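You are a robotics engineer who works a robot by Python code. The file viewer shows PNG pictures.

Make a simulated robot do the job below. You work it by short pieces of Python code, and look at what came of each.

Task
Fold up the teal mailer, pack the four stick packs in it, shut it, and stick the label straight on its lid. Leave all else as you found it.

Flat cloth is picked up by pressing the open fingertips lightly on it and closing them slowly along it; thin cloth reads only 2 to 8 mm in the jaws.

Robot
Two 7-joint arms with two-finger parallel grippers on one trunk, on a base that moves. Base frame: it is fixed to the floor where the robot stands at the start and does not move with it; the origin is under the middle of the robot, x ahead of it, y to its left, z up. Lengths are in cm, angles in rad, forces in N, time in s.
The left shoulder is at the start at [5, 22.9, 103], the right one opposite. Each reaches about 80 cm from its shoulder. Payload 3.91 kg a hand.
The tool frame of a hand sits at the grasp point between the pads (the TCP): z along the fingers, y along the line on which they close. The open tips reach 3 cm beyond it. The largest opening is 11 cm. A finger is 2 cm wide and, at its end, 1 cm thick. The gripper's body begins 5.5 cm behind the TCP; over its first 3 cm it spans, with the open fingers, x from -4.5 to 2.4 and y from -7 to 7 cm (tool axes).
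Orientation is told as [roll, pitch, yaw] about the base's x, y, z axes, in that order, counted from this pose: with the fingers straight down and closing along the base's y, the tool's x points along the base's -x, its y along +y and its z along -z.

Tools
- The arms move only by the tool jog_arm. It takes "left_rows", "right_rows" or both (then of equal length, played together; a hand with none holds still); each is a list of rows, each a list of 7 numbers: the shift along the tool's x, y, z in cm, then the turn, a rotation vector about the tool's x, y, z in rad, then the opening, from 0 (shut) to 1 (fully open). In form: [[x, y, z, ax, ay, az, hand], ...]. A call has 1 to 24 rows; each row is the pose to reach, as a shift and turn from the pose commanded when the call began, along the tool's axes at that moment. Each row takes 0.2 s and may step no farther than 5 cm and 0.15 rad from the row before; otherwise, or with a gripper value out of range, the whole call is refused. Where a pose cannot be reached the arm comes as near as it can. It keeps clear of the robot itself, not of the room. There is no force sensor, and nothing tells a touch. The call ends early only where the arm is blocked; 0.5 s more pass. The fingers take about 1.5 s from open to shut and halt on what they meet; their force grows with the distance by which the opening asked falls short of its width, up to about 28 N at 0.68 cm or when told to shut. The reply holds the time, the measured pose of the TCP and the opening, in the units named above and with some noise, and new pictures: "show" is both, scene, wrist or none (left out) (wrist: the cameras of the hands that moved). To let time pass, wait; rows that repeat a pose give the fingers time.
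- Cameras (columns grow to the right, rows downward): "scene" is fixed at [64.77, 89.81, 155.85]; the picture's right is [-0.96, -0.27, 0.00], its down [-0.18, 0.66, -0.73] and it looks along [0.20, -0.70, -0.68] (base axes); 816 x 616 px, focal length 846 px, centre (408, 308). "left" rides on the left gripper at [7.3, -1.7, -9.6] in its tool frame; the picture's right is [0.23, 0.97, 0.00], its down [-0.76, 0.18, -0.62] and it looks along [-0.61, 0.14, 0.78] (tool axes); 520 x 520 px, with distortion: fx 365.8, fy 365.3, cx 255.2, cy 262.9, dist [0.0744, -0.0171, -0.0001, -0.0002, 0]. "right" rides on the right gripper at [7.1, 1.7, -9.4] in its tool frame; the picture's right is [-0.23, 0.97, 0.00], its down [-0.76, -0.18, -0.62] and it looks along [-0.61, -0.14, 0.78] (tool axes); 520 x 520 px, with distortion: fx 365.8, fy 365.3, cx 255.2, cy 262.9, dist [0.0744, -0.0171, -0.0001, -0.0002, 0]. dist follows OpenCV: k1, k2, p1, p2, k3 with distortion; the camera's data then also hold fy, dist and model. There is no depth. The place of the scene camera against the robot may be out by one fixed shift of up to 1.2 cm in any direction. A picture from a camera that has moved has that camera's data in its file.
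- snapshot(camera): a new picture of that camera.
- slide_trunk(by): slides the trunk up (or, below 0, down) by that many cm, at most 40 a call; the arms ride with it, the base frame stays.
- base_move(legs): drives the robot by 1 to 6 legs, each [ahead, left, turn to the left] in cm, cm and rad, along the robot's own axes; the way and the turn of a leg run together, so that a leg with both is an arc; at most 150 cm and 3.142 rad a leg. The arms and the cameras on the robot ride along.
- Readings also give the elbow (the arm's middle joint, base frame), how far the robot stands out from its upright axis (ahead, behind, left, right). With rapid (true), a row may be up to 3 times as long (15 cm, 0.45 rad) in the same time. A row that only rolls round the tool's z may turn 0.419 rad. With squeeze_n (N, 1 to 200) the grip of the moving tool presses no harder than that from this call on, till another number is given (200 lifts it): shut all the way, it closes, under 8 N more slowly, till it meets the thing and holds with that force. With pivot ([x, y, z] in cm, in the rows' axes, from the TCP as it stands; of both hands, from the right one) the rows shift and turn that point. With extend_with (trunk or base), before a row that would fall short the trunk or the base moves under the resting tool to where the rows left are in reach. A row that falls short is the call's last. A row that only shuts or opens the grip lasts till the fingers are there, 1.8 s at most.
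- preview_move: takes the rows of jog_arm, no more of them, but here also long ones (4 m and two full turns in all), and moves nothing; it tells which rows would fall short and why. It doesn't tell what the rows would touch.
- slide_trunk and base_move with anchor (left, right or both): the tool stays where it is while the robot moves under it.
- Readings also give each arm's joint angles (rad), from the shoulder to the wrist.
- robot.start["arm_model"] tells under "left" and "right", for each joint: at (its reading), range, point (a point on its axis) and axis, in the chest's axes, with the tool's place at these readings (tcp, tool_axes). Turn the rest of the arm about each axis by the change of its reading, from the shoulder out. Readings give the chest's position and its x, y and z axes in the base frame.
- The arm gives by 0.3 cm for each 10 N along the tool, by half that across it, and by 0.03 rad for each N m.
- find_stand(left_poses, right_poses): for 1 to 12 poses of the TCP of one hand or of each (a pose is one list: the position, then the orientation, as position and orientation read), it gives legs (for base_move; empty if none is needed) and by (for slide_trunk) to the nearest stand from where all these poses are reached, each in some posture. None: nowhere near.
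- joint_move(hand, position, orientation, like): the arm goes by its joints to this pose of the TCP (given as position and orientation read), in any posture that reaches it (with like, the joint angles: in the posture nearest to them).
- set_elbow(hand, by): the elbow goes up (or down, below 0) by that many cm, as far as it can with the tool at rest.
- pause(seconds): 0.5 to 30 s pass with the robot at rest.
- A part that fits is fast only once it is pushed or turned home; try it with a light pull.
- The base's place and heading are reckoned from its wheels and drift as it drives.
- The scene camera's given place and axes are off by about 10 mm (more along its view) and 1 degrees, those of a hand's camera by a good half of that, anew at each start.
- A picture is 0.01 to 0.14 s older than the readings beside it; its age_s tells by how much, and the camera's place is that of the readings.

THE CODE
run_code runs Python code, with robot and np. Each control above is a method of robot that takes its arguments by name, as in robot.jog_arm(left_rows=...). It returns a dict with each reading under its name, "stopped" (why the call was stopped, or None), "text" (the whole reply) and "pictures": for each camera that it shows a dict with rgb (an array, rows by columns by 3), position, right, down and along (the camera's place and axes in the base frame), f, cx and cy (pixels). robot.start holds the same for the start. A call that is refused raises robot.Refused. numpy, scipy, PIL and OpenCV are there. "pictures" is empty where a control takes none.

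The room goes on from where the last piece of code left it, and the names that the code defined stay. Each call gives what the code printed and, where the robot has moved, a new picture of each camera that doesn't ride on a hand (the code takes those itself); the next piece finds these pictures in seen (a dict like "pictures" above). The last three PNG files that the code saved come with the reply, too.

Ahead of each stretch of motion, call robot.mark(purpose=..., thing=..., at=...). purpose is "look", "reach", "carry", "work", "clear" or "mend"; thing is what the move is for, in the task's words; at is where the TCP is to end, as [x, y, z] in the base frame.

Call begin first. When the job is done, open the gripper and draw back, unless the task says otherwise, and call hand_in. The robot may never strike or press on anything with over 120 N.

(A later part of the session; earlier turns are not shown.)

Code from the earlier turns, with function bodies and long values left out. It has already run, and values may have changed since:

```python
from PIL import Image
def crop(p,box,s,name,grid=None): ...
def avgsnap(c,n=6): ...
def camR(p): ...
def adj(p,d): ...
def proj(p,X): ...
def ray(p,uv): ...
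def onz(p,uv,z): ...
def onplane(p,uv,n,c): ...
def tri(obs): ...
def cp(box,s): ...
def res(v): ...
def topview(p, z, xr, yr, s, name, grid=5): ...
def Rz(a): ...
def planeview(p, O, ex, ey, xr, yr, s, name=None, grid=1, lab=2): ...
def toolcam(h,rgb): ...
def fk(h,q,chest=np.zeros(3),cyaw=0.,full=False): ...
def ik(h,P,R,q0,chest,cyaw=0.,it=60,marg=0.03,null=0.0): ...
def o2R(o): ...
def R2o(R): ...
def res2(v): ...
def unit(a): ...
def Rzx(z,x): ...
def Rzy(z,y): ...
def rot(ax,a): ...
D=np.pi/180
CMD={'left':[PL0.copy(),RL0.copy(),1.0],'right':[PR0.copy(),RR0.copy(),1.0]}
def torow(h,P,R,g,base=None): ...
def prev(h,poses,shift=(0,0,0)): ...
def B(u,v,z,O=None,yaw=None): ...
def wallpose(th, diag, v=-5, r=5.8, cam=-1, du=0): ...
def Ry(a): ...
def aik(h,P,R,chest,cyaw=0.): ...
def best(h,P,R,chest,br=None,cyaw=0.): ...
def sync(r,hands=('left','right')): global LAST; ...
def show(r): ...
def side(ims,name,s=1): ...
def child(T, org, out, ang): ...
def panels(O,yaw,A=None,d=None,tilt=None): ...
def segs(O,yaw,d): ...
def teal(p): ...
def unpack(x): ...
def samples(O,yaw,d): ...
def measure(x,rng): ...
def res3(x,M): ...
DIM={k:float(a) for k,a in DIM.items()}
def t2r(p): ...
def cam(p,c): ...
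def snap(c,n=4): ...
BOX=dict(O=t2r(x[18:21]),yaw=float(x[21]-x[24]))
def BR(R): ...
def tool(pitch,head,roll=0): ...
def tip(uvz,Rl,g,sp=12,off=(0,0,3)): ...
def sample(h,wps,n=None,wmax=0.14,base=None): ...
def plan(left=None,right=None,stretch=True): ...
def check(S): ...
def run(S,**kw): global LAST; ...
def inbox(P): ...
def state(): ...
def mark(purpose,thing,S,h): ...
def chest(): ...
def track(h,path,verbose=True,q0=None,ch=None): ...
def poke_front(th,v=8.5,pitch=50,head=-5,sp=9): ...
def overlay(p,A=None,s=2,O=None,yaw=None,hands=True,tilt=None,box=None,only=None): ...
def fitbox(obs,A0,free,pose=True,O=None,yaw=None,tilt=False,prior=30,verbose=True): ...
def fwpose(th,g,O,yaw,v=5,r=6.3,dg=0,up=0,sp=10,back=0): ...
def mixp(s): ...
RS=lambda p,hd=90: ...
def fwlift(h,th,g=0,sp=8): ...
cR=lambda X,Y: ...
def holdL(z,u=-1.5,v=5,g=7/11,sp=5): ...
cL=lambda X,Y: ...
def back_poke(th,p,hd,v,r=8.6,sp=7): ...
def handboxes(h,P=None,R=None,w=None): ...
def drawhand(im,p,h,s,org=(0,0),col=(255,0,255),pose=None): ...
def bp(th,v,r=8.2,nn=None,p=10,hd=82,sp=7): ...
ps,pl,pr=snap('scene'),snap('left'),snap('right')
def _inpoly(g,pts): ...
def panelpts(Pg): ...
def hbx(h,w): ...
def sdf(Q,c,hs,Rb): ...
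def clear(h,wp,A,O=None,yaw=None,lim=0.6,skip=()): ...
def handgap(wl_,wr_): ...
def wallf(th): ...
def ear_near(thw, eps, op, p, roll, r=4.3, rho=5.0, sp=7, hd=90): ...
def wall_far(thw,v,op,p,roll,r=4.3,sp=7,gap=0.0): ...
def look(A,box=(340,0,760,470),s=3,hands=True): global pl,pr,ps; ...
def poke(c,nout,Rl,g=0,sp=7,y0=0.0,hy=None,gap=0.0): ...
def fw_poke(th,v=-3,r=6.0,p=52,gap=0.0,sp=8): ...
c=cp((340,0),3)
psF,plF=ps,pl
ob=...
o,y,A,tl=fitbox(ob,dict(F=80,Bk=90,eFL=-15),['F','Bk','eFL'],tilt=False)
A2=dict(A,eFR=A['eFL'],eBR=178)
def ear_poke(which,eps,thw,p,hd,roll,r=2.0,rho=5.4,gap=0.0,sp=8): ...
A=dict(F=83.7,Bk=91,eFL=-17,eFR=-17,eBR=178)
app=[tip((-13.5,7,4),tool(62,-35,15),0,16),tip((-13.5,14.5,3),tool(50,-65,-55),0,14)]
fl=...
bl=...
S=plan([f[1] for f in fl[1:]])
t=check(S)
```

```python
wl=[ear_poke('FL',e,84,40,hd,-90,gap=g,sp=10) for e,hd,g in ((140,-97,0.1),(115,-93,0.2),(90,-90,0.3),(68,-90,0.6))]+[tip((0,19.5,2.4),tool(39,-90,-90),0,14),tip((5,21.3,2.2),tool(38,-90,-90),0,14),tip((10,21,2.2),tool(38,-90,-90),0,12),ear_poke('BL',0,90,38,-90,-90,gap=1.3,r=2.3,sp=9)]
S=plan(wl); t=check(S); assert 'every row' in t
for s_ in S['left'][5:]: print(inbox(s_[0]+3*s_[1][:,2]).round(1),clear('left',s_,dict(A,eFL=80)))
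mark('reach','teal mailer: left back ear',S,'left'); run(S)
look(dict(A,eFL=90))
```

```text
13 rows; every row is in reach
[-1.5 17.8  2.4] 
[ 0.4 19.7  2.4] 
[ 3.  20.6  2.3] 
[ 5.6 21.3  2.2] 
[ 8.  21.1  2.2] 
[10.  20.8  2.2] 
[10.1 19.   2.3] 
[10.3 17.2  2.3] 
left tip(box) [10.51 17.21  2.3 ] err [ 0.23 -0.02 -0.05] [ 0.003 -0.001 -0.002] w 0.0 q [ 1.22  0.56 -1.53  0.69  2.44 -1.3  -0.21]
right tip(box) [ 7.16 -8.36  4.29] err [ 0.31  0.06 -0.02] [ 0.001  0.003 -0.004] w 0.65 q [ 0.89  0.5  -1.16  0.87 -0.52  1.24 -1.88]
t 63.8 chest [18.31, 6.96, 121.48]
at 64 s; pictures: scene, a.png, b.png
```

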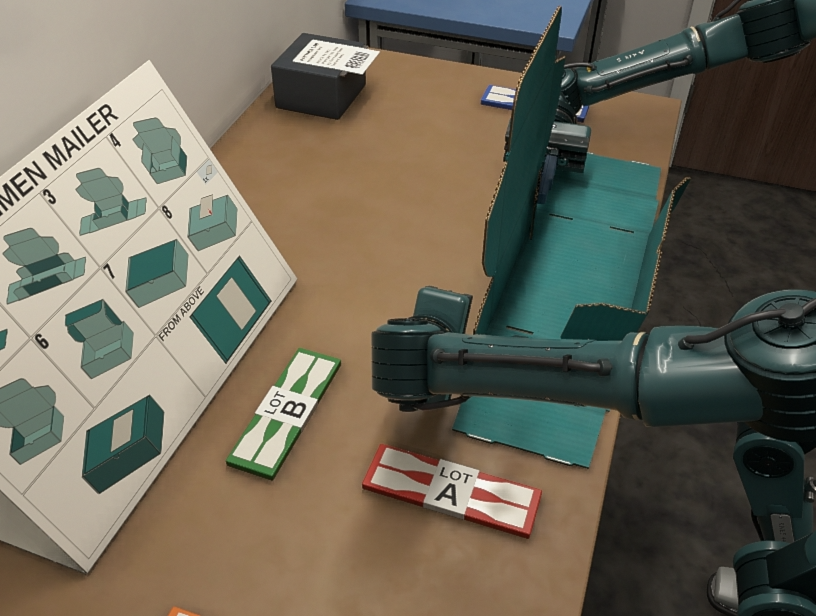

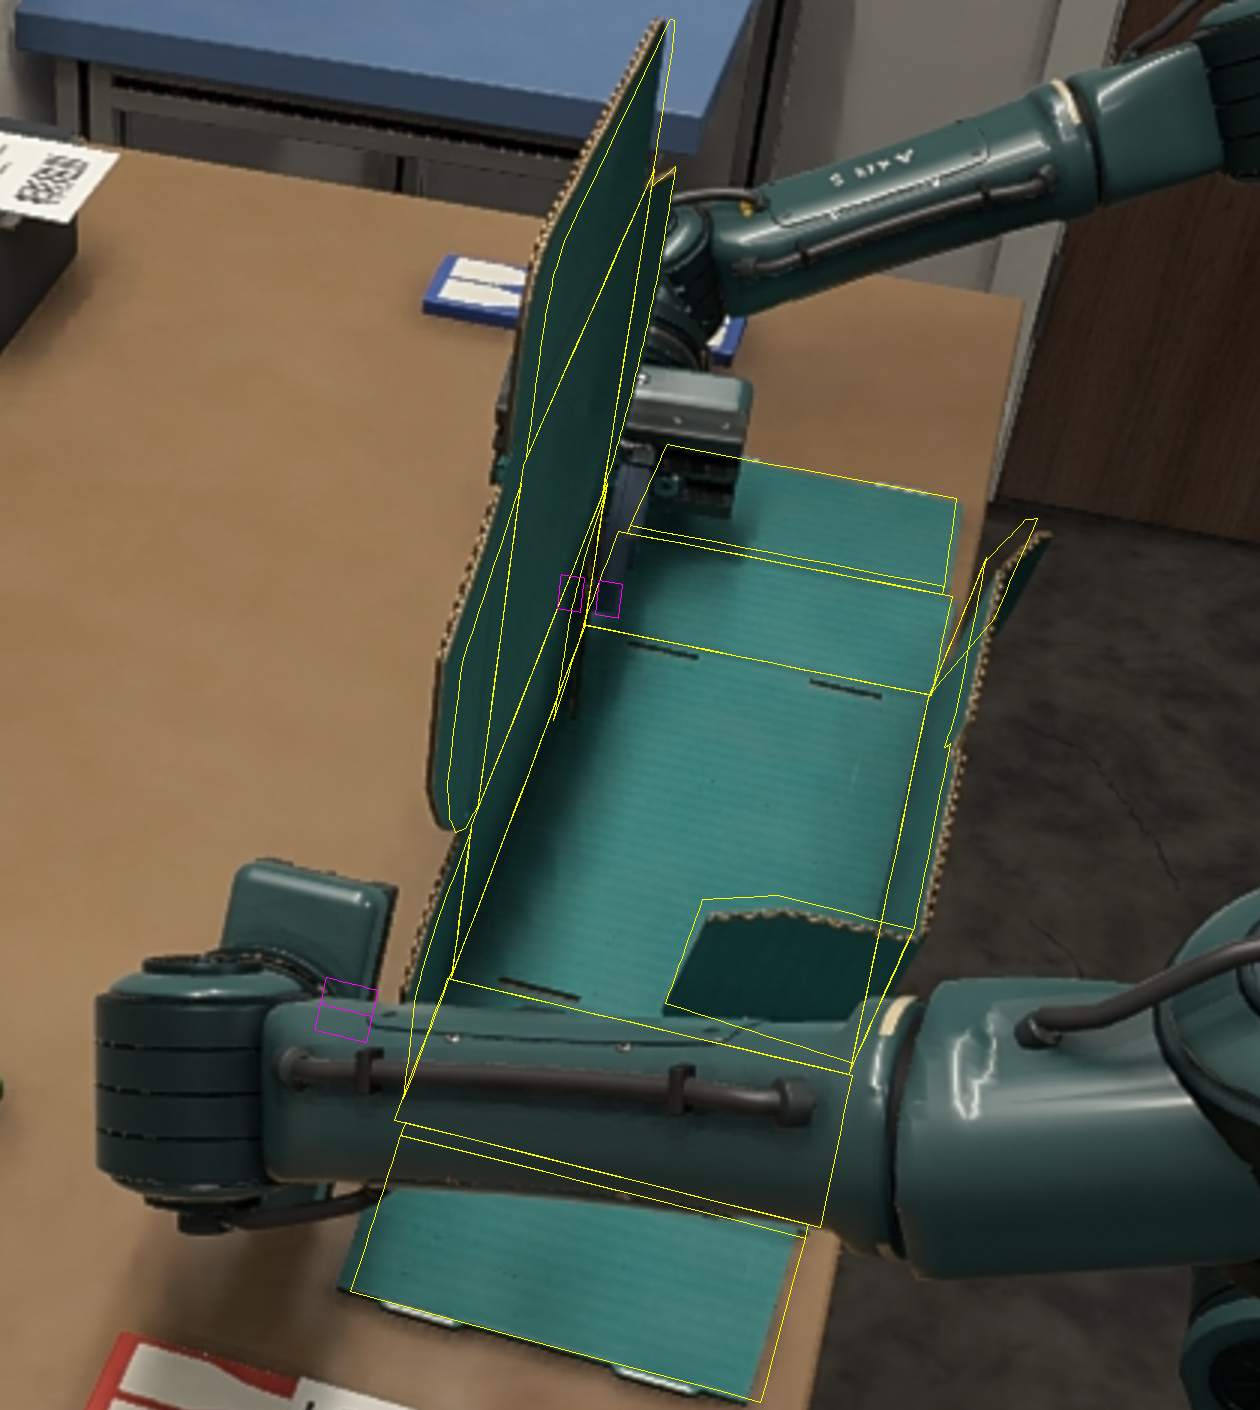

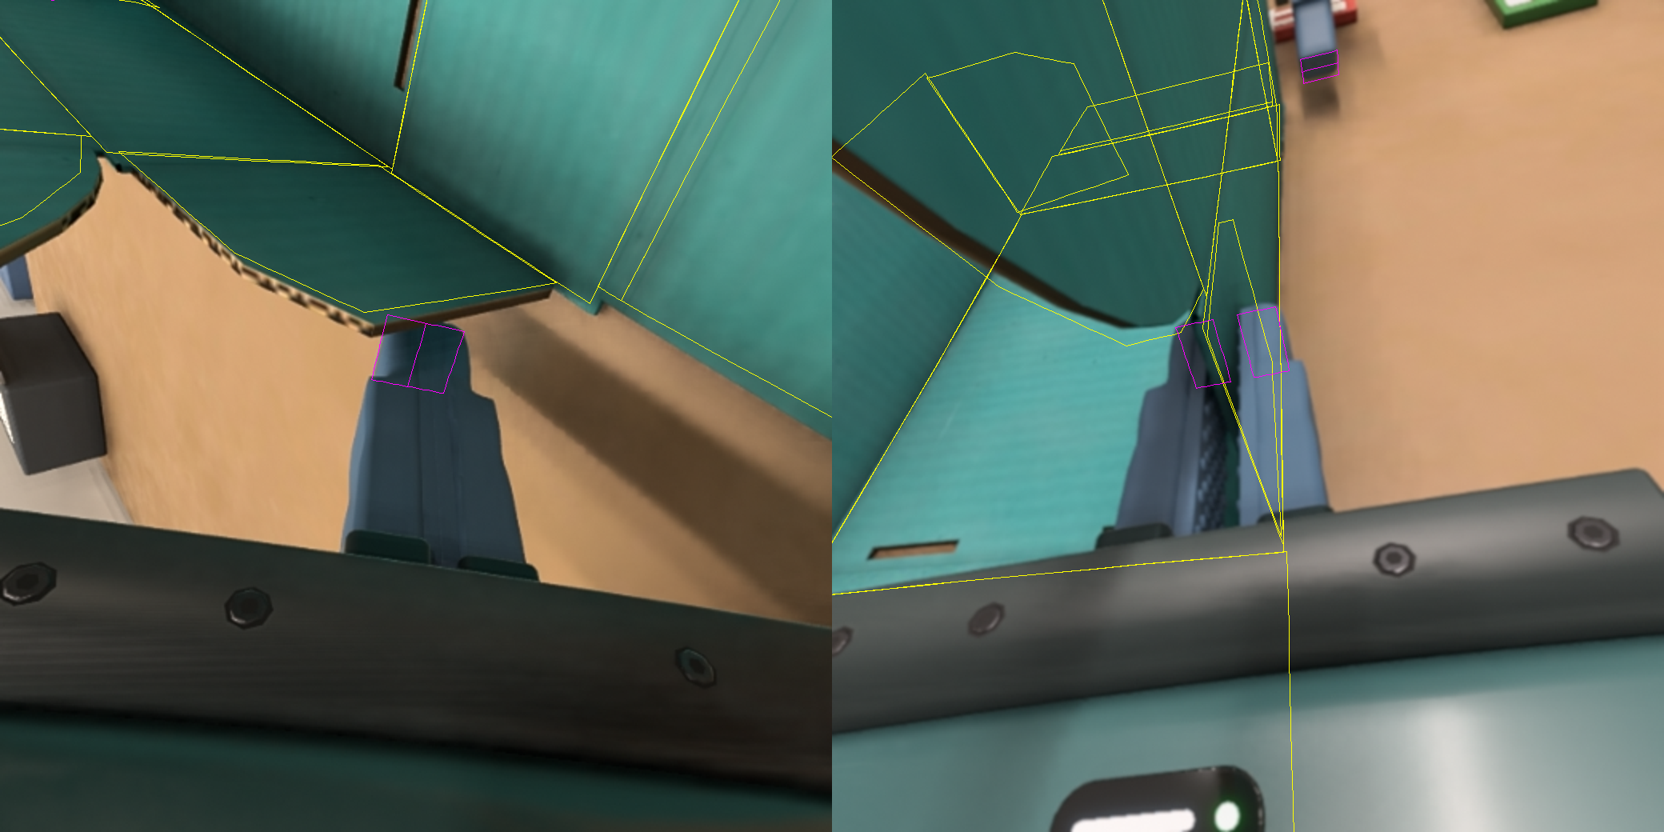

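```python
ob=[(ps,'iL',1,c(337,1285)),(ps,'iL',2,c(746,1402)),(ps,'iR',1,c(962,500)),(ps,'fl',(4.1,11.45),c(541,990)),(ps,'fl',(4.1,-11.45),c(663,651)),(ps,'fl',(-4.1,-11.45),c(846,689)),
    (ps,'eFL',2,c(706,915)),(ps,'eFL',3,c(785,909)),(ps,'F',1,c(918,936)),(ps,'F',[1,5],c(940,820)),(ps,'Tk',[3,4],c(618,120)),(ps,'eFR',2,c(1049,533)),(pl,'eBL',2,cL(372,326)),(pl,'eBL',3,cL(240,262))]
o,y,A,tl=fitbox(ob,dict(F=82,Bk=90,eFL=85,eFR=-17),['F','Bk','eFL','eFR','eBL'],tilt=False)
BOX['O'],BOX['yaw']=o,y; A['eBR']=176
bl=[(e,ear_poke('BL',e,90,p,hd,-90,r=r_)) for e,p,hd,r_ in ((5,38,-90,2.3),(25,38,-88,2.3),(50,38,-86,2.4),(75,40,-84,2.5),(100,42,-80,2.7),(125,44,-72,2.9),(145,46,-66,3.0),(166,48,-62,3.1))]
for e,wp in bl: print(e,inbox(wp[0]+3*wp[1][:,2]).round(1),clear('left',wp,dict(A,eBL=e)))
S=plan([f[1] for f in bl]); t=check(S); track('left',S['left']);
```

```text
O [65.42  9.12 86.24] yaw -0.053 {'F': 80.4, 'Bk': 91.0, 'eFL': 83.1, 'eFR': -18.5, 'eBL': 1.4} tilt [-0.  0.] res [2.7 1.9 1.2 1.3 0.7 0.8 0.5 0.9 0.6 1.2 0.4 0.8 2.2 2. ]
5 [ 8.5 17.3  2.3] tip-/eBL 0.1, fin-/eBL 0.2, tip+/eBL 0.1, fin+/eBL 0.5
25 [ 6.7 17.3  2.3] tip-/eBL 0.1, tip+/eBL 0.3
50 [ 4.4 16.3  2.4] tip-/eBL 0.2, tip+/eBL 0.4
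75 [ 2.8 14.3  2.6] tip-/eBL -0.0, tip+/eBL 0.6
100 [ 2.2 11.7  2.8] tip-/eBL -0.1, tip+/eBL 0.6
125 [2.6 9.6 3. ] tip-/eBL 0.0, tip+/eBL 0.6
145 [3.5 8.1 3.1] tip-/eBL 0.1, tip+/eBL 0.5
166 [5.  6.9 3.2] rail/eFL 0.5, tip-/eBL 0.0, tip+/eBL 0.4
11 rows; every row is in reach
left min margin 0.39 at row 1/11 [ 1.22  0.64 -1.57  0.83  2.47 -1.25 -0.19] max step 0.27 end [ 1.3   0.79 -1.71  1.66  1.62 -0.57  1.17] psi 1.7
at 64 s; pictures: scene
```

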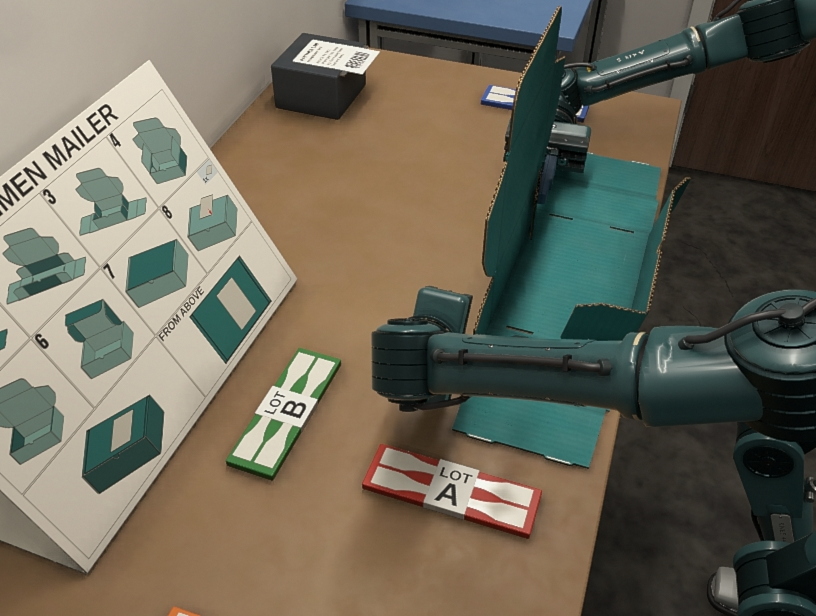

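```python
bl[-1]=(170,ear_poke('BL',170,90,48,-62,-90,r=3.1))
S=plan([f[1] for f in bl]); t=check(S); assert 'every row' in t
mark('work','teal mailer: fold the left back ear',S,'left'); run(S)
look(dict(A,eBL=168))
```

```text
12 rows; every row is in reach
left tip(box) [5.39 6.73 3.42] err [ 0.07 -0.    0.26] [-0.    -0.002 -0.001] w 0.0 q [ 1.53  0.73 -2.02  1.64  1.86 -0.4   1.09]
right tip(box) [ 7.23 -8.59  4.23] err [ 0.33  0.02 -0.08] [ 0.003  0.003 -0.007] w 0.64 q [ 0.89  0.5  -1.16  0.87 -0.52  1.24 -1.88]
t 66.5 chest [18.2, 6.96, 121.25]
at 66 s; pictures: scene, a.png, b.png
```

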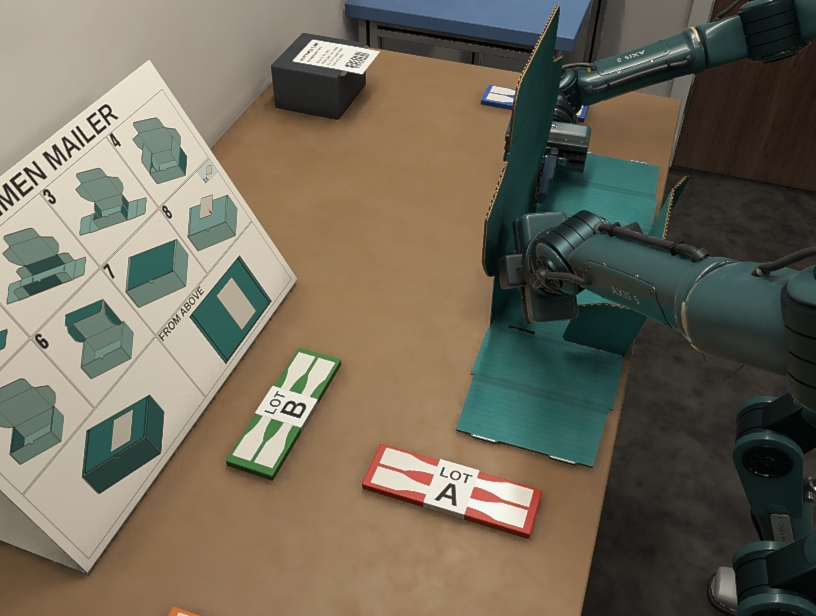

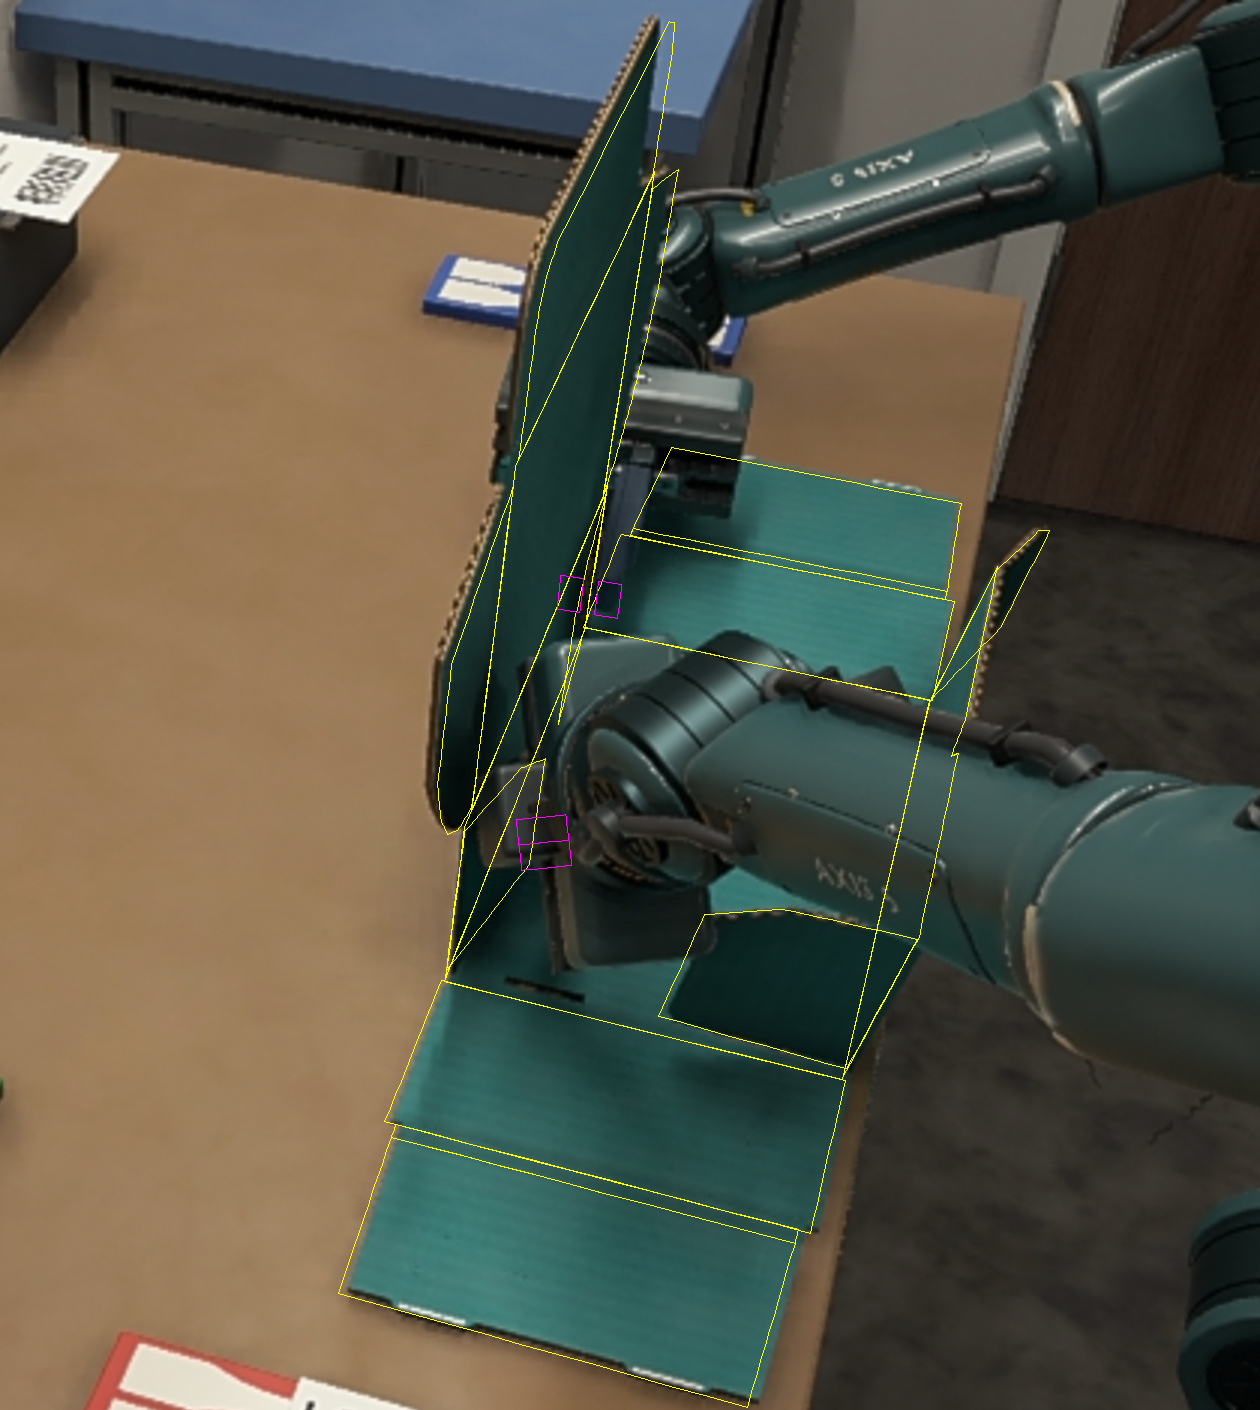

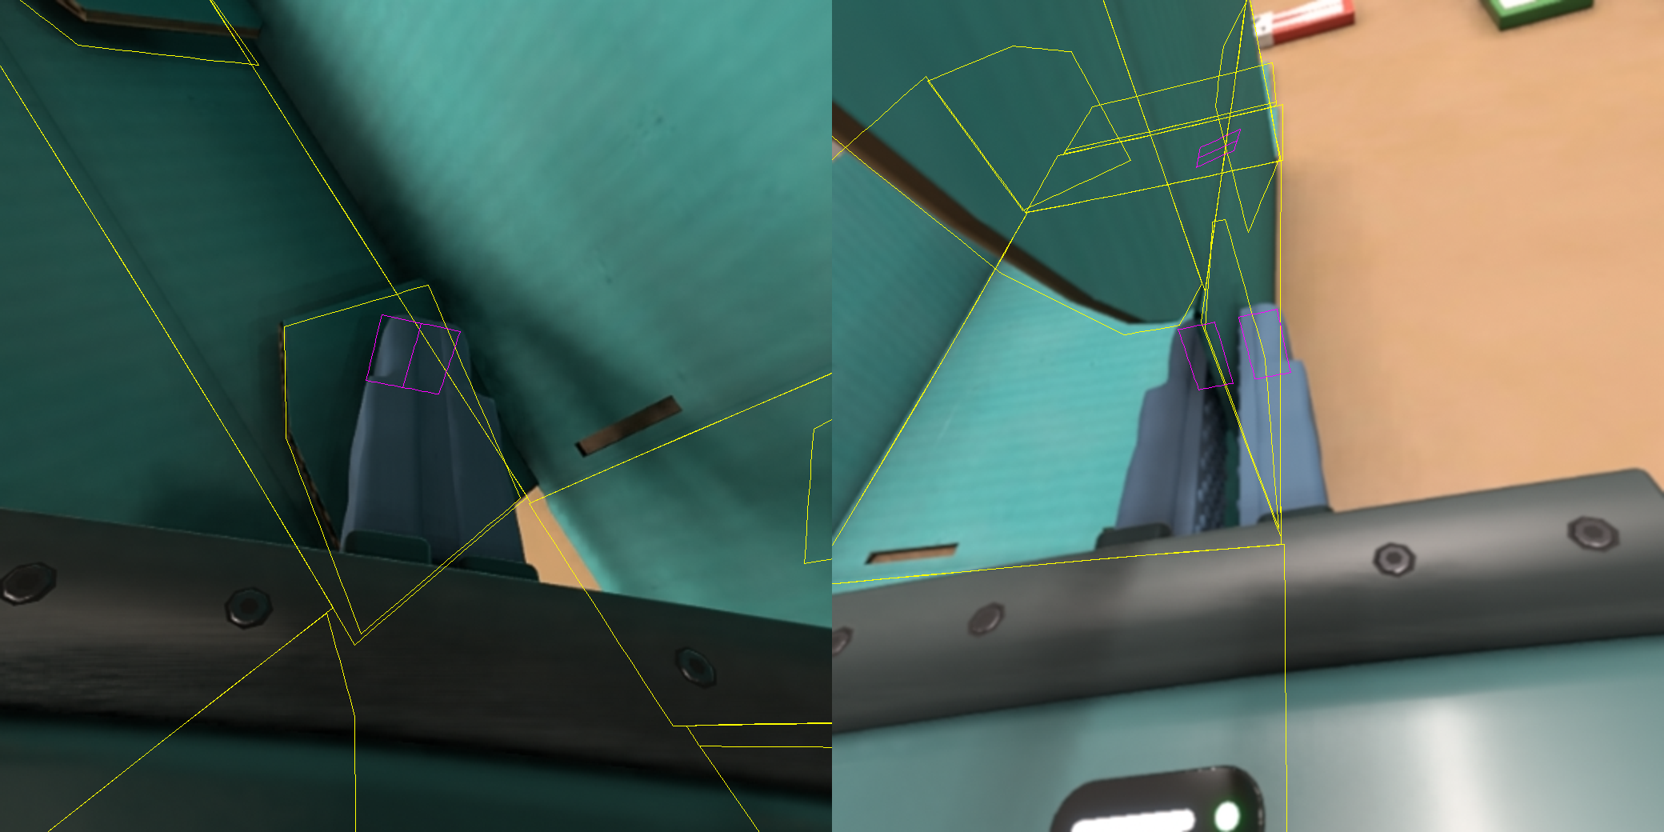

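```python
BOX['O']=BOX['O']+[-0.05,-0.2,0]; BOX['yaw']=-0.045
wl=[ear_poke('BL',e,90,p,hd,-90,r=r_,gap=g,sp=10) for e,p,hd,r_,g in ((145,46,-66,3.0,0.1),(120,44,-74,2.9,0.2),(95,42,-80,2.8,0.3),(72,42,-84,2.8,0.7))]+[tip((2.5,19.5,3.5),tool(45,-84,-90),0,14)]
Oold=BOX['O'].copy(); dv=np.array([-4.5,0,0]); BOX['O']=Oold+dv
wl+=[tip((-2,27,3.5),tool(50,-80,-90),0,16),tip((-6.3,30.3,1.5),tool(52,-80,-90),0,12),tip((-6.3,29.8,-2.3),tool(52,-80,-90),0,9)]
r0=CMD['right']; Hh=B(DIM['a'],0,0,O=Oold); Rr=rot(Rz(BOX['yaw'])@[0,1,0],3*D)
wr=[(r0[0],r0[1],0,10,1.5),(Hh+Rr@(r0[0]-Hh)+dv,Rr@r0[1],0,4)]
S=plan(wl,wr,stretch=False); t=check(S); track('left',S['left']); assert 'every row' in t
A=dict(F=80,Bk=88,eFL=83,eBL=85,eFR=-18,eBR=176)
for s_ in S['left'][-5:]: print(inbox(s_[0]+3*s_[1][:,2]).round(1),clear('left',s_,A))
mark('reach','teal mailer: left side wall',S,'left'); run(S)
look(A,box=(380,0,800,500))
```

```text
15 rows; every row is in reach
left min margin 0.49 at row 5/15 [ 1.3   0.89 -1.72  1.4   2.37 -0.87  0.11] max step 0.29 end [ 0.77  1.37 -1.3   1.7   2.11 -0.89  0.05] psi 1.8
[-3.1 27.8  3. ] 
[-4.8 29.2  2.2] 
[-6.3 30.3  1.2] 
[-6.3 30.  -0.6] 
[-6.3 29.8 -2.3] 
left tip(box) [-6.24 29.94 -2.41] err [ 0.07  0.13 -0.1 ] [0.002 0.002 0.   ] w 0.0 q [ 1.19  1.37 -1.79  1.69  2.22 -0.82 -0.02]
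right tip(box) [ 7.21 -8.54  4.43] err [ 0.12 -0.07  0.09] [ 0.001 -0.001 -0.002] w 0.64 q [ 0.8   0.64 -1.16  1.15 -0.52  1.12 -1.8 ]
t 70.5 chest [18.2, 6.99, 121.24]
at 71 s; pictures: scene, a.png, b.png
```

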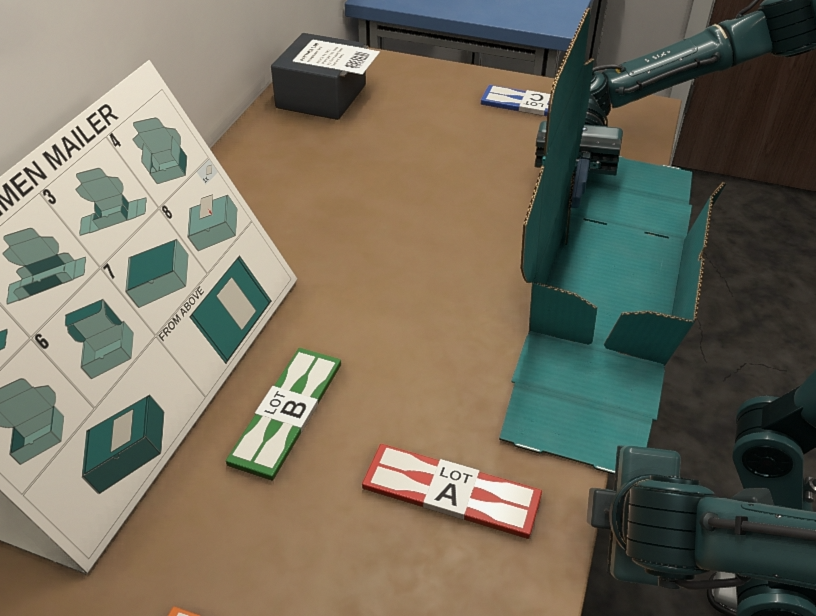

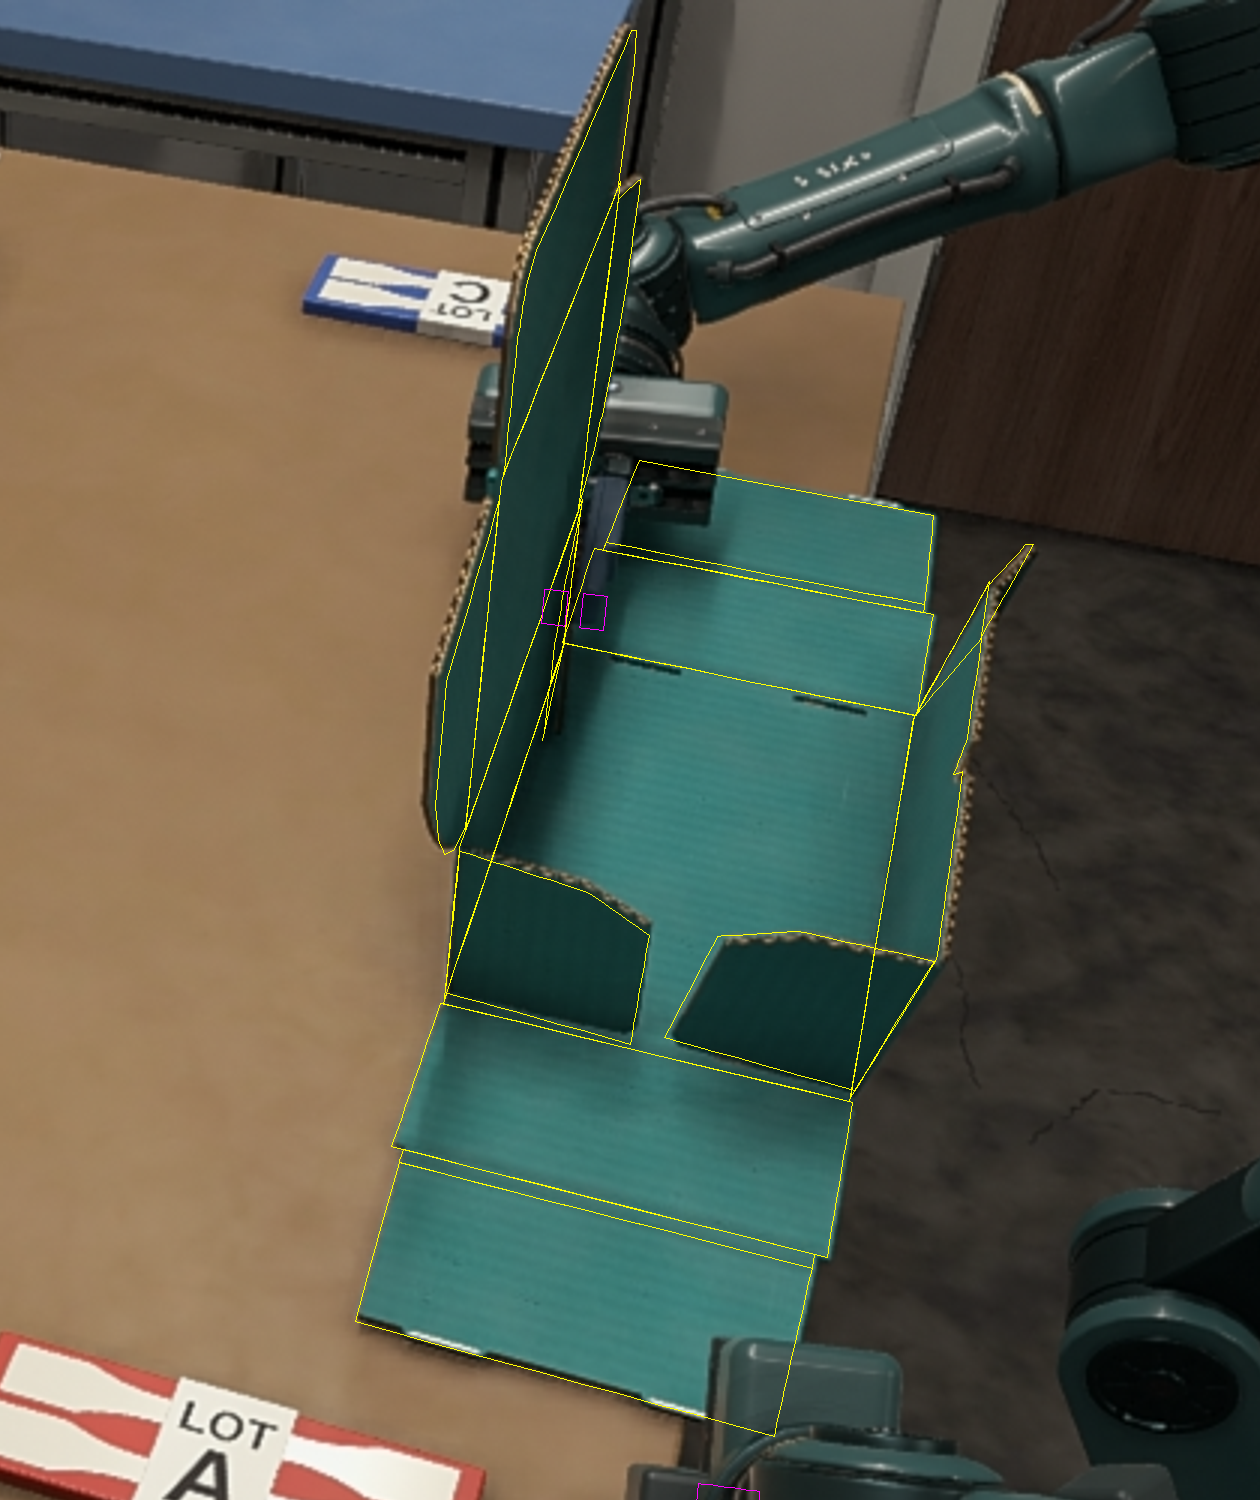

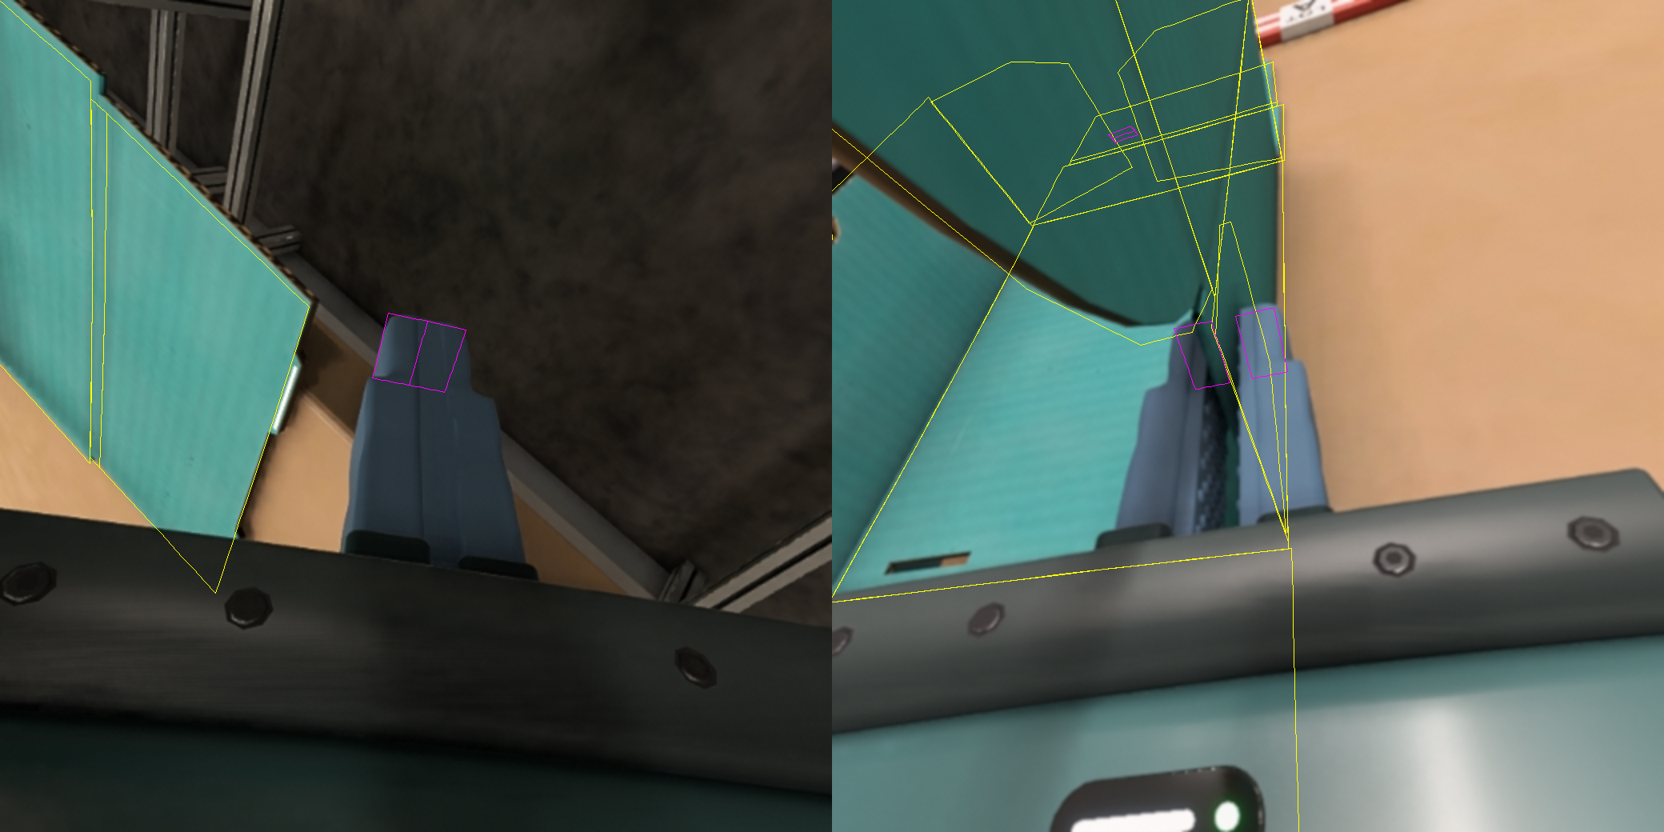

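```python
BOX['O']=BOX['O']+[-0.1,-0.05,0]
def side_geo(phi,psi):
    a=phi*D; b=(phi+psi/2)*D; c_=(phi+psi)*D
    e=np.array([DIM['sh'],0])+DIM['ow']*np.array([np.cos(a),np.sin(a)])+DIM['sp']*np.array([np.cos(b),np.sin(b)])
    return e,np.array([np.cos(c_),np.sin(c_)]),np.array([np.sin(c_),-np.cos(c_)])
def side_wp(s,phi,psi,p,op,u,dist=5.4,edge=False,hd=90,sp=10):
    e,d_,out=side_geo(phi,psi); V=lambda a:np.array([0,s*a[0],a[1]])
    Rl=tool(p,-s*hd,-s*90); yi=-s     # the inner finger is at tool y = -s
    if edge:
        return tip(V(e+d_*7.55+0.28*out)+[u,0,0],Rl,0,sp,off=(0,yi*1.0,1.0))
    return poke(V(e+d_*dist+0.28*out)+[u,0,0],V(out),Rl,op/11,sp,y0=yi*(op/2+0.5),hy=0.5)
def sideA(s,phi,psi,A): 
    k='L' if s>0 else 'R'; return dict(A,**{'o'+k:phi,'s'+k:psi/2,'i'+k:psi/2})
def sweep(s):
    return [((0,0),side_wp(s,0,0,52,0,-6.2,edge=True,hd=80,sp=6)),((15,5),side_wp(s,15,5,52,0,-6,edge=True,hd=82)),((30,12),side_wp(s,30,12,53,0,-5.5,edge=True,hd=85)),
    ((45,20),side_wp(s,45,20,58,0,-4.8,hd=88)),((60,28),side_wp(s,60,28,66,1.5,-4.1)),((75,36),side_wp(s,75,36,74,3.5,-3.5)),((89,45),side_wp(s,89,45,82,5.5,-3,sp=8)),((90,62),side_wp(s,90,62,87,6.3,-3,sp=7)),((90,78),side_wp(s,90,78,90,6.3,-3,sp=7))]
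sw=sweep(1)
for (ph,psi),wp in sw: print(ph,psi,inbox(wp[0]+3*wp[1][:,2]).round(1),clear('left',wp,sideA(1,ph,psi,A)))
S=plan([w for _,w in sw]); check(S); track('left',S['left'])
def roll_wp(s,psi,u=-3,dist=5.4,sp=5,slack=0.12):
    e,d_,out=side_geo(90,psi); c_=e+d_*dist+0.28*out      # pad's tip edge of the inner finger
    vo=DIM['sh']+0.28+slack; op=vo-c_[0]
    return tip((u,s*(vo+c_[0])/2,c_[1]),tool(90,-s*90,-s*90),op/11,sp,off=(0,0,3.05))
for psi in (95,120,140,160,178):
    wp=roll_wp(1,psi); print(psi,inbox(wp[0]+3*wp[1][:,2]).round(1),round(wp[2]*11,2),clear('left',wp,sideA(1,90,psi,A)))
```

```text
0 0 [-6.1 27.6 -2.5] tip-/iL -0.1, fin-/iL 0.5
15 5 [-5.9 27.   2.3] tip-/iL -0.1, fin-/iL 0.5
30 12 [-5.5 24.7  6.9] tip-/iL -0.1
45 20 [-4.8 21.4 10.4] tip-/iL -0.0
60 28 [-4.1 18.1 12.3] tip-/iL 0.0
75 36 [-3.5 14.8 12.9] tip-/iL 0.0
89 45 [-3.  11.8 12.2] tip-/iL 0.0
90 62 [-3.  10.8 11.1] tip-/iL 0.0
90 78 [-3.  10.1  9.8] tip-/iL 0.0
18 rows; every row is in reach
left min margin 0.22 at row 6/18 [ 1.9   1.35 -2.35  1.89  2.22 -0.85  0.17] max step 0.21 end [ 1.77  0.63 -1.91  1.98  1.64 -1.3   1.27] psi 1.8
95 [-3.   9.3  8.1] 6.28 tip+/eFL 0.1, tip+/oL 0.3, tip+/sL 0.2, tip-/iL 0.1
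120 [-3.   9.6  5.7] 5.78 tip+/eFL -0.4, fin+/eFL 0.5, tip+/oL 0.1, tip+/sL 0.2, fin+/sL 0.5, tip-/iL 0.1
140 [-3.  10.1  4.1] 4.7 tip+/eFL -0.4, fin+/eFL -0.4, tip+/oL 0.1, fin+/oL 0.1, fin+/sL 0.2, tip-/iL 0.1
160 [-3.  10.9  3. ] 3.15 tip+/eFL -0.3, fin+/eFL -0.4, tip+/oL 0.1, fin+/oL 0.1, fin+/sL 0.2, tip-/iL 0.1
178 [-3.  11.7  2.5] 1.52 tip+/eFL -0.3, fin+/eFL -0.4, tip+/oL 0.1, fin+/oL 0.1, fin-/sL 0.3, fin+/sL 0.3, tip-/iL 0.0, fin-/iL 0.1
at 71 s; pictures: scene
```

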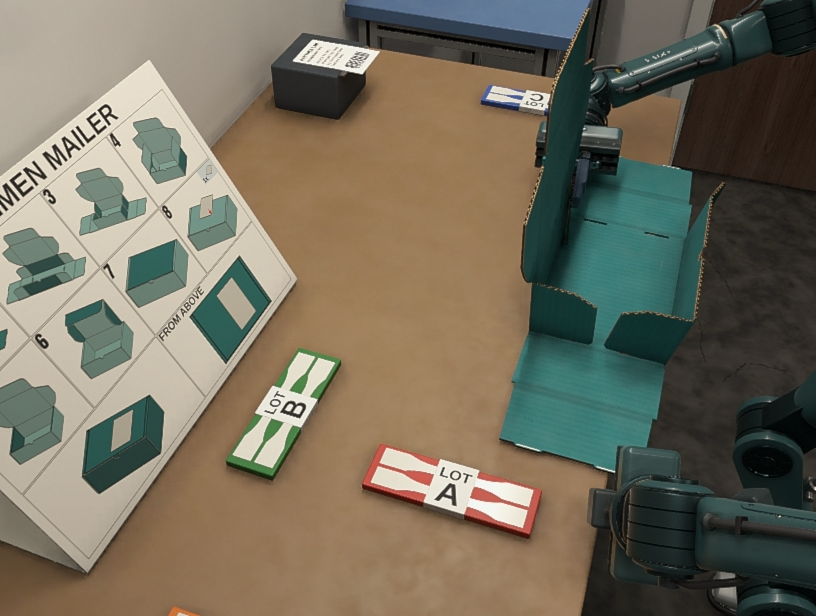

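```python
S=plan([w for _,w in sw[:7]]); t=check(S); assert 'every row' in t
mark('work','teal mailer: raise the left side wall',S,'left'); run(S)
look(sideA(1,89,45,A),box=(380,0,800,500))
```

```text
16 rows; every row is in reach
left tip(box) [-2.84 11.93 12.25] err [0.17 0.14 0.04] [ 0.006  0.001 -0.008] w 5.42 q [ 1.66  0.81 -1.71  2.02  1.65 -1.35  1.14]
right tip(box) [ 7.54 -8.62  4.49] err [ 0.33 -0.22  0.15] [ 0.     0.    -0.006] w 0.64 q [ 0.8   0.64 -1.16  1.14 -0.52  1.12 -1.81]
t 74.2 chest [18.26, 6.94, 121.32]
at 74 s; pictures: scene, a.png, b.png
```

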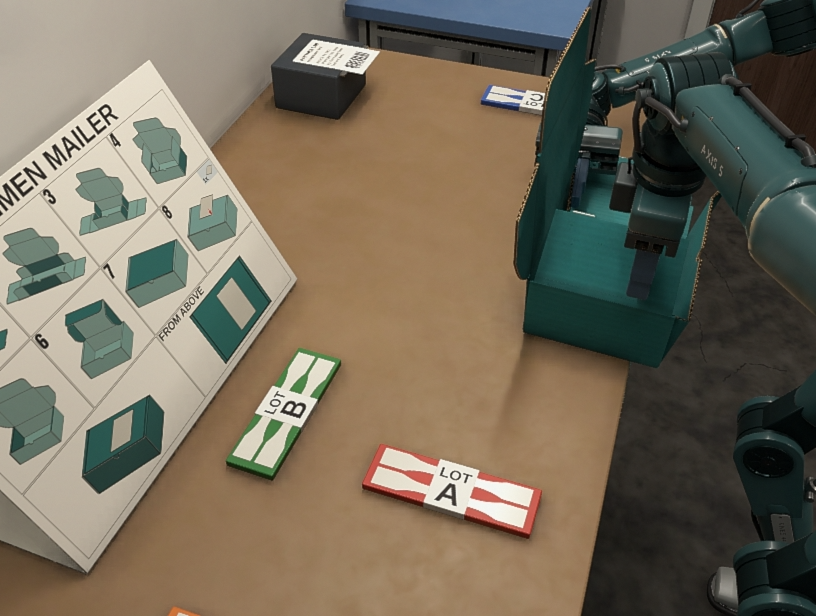

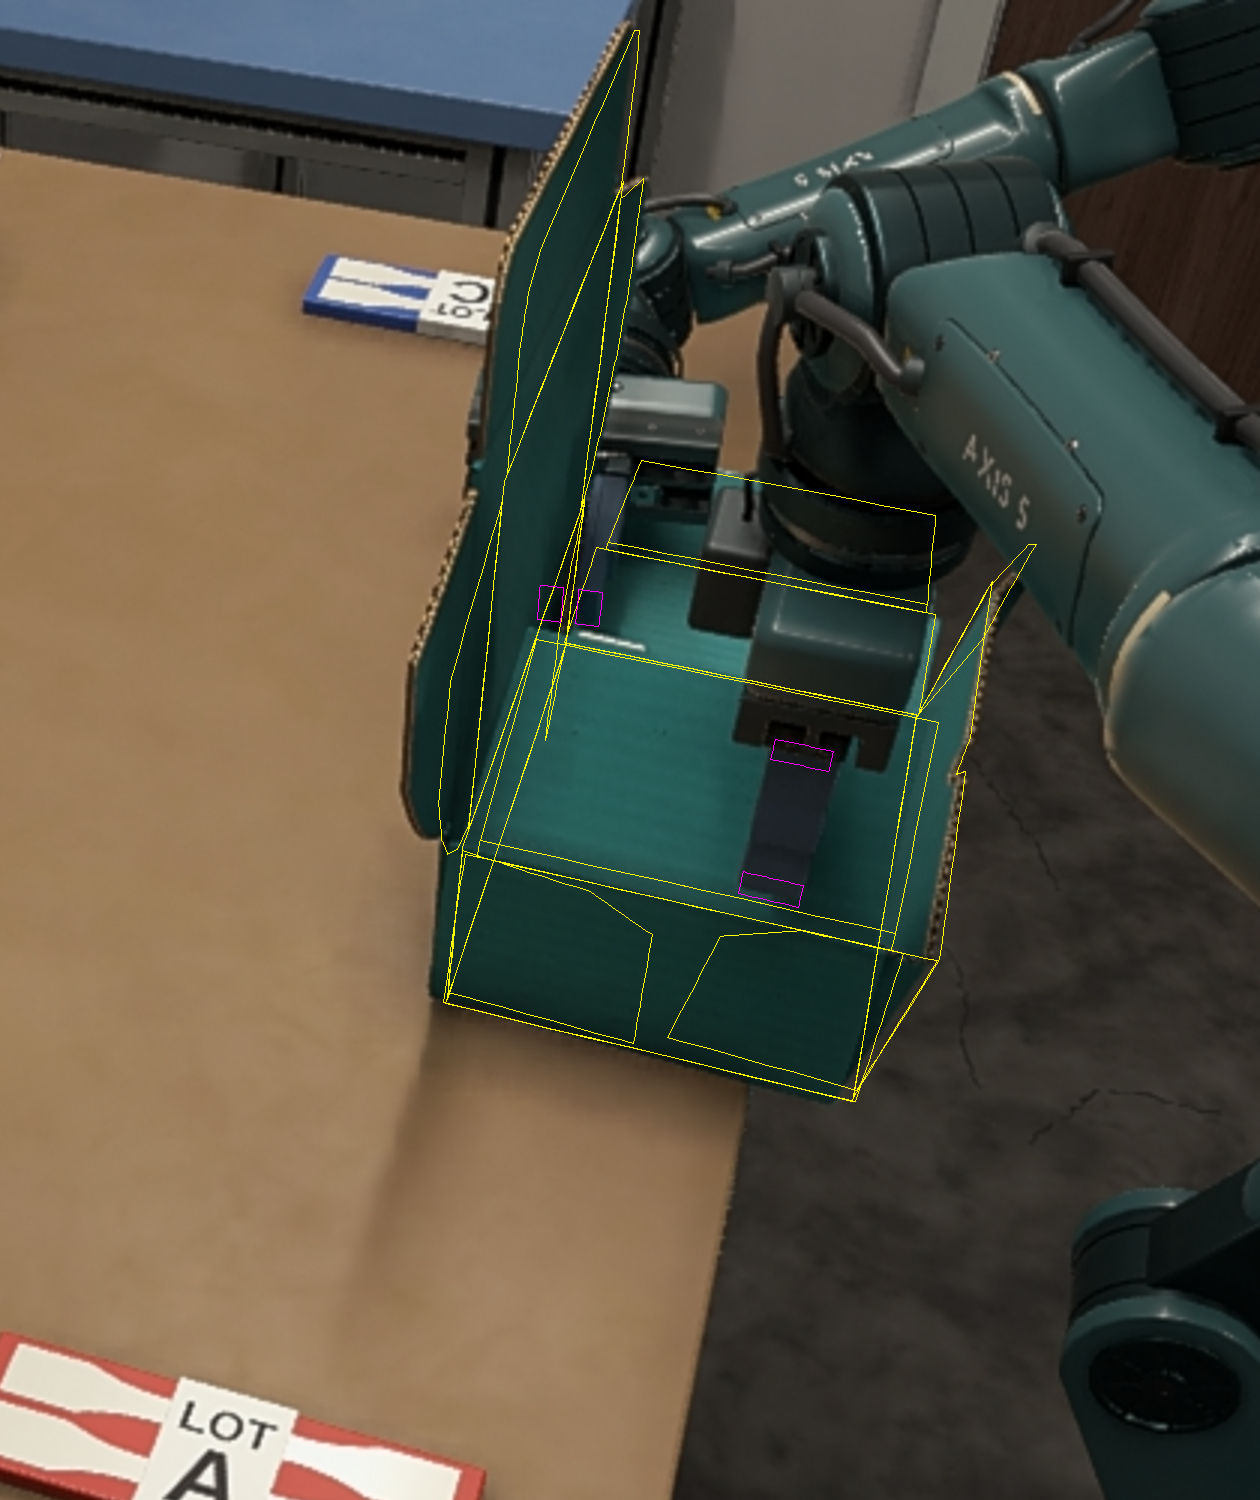

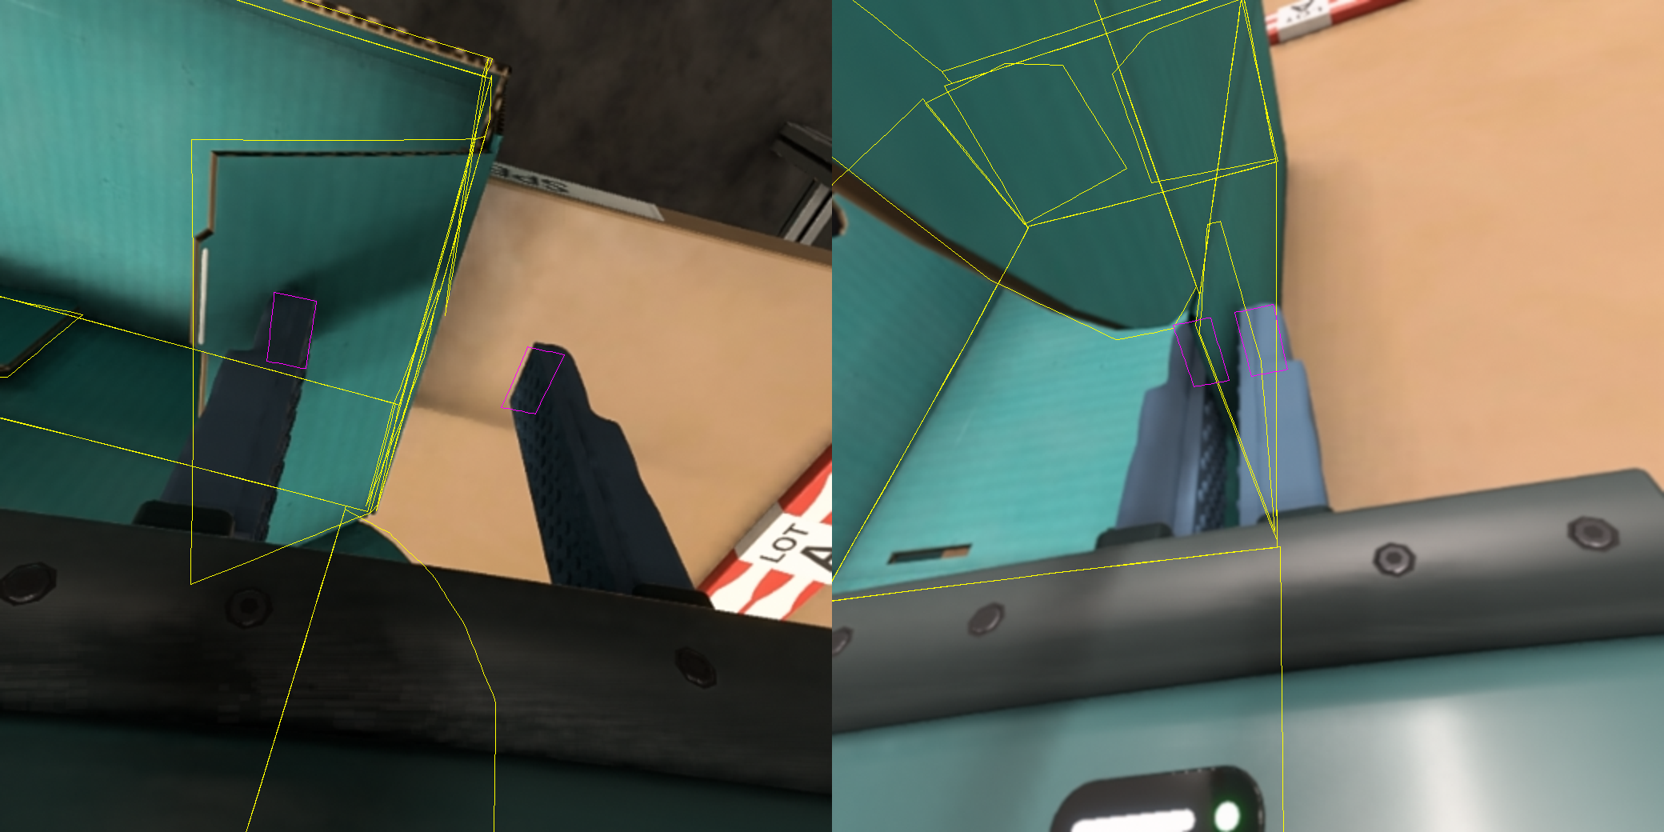

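```python
def bright(p,g=0.6):
    q=dict(p); q['rgb']=(255*(p['rgb']/255.)**g).astype(np.uint8); return q
crop(bright(ps),(500,190,730,390),6,'a.png',grid=20)
crop(bright(pl),(100,0,400,360),4,'b.png',grid=20)
```

```text
at 74 s; pictures: a.png, b.png
```

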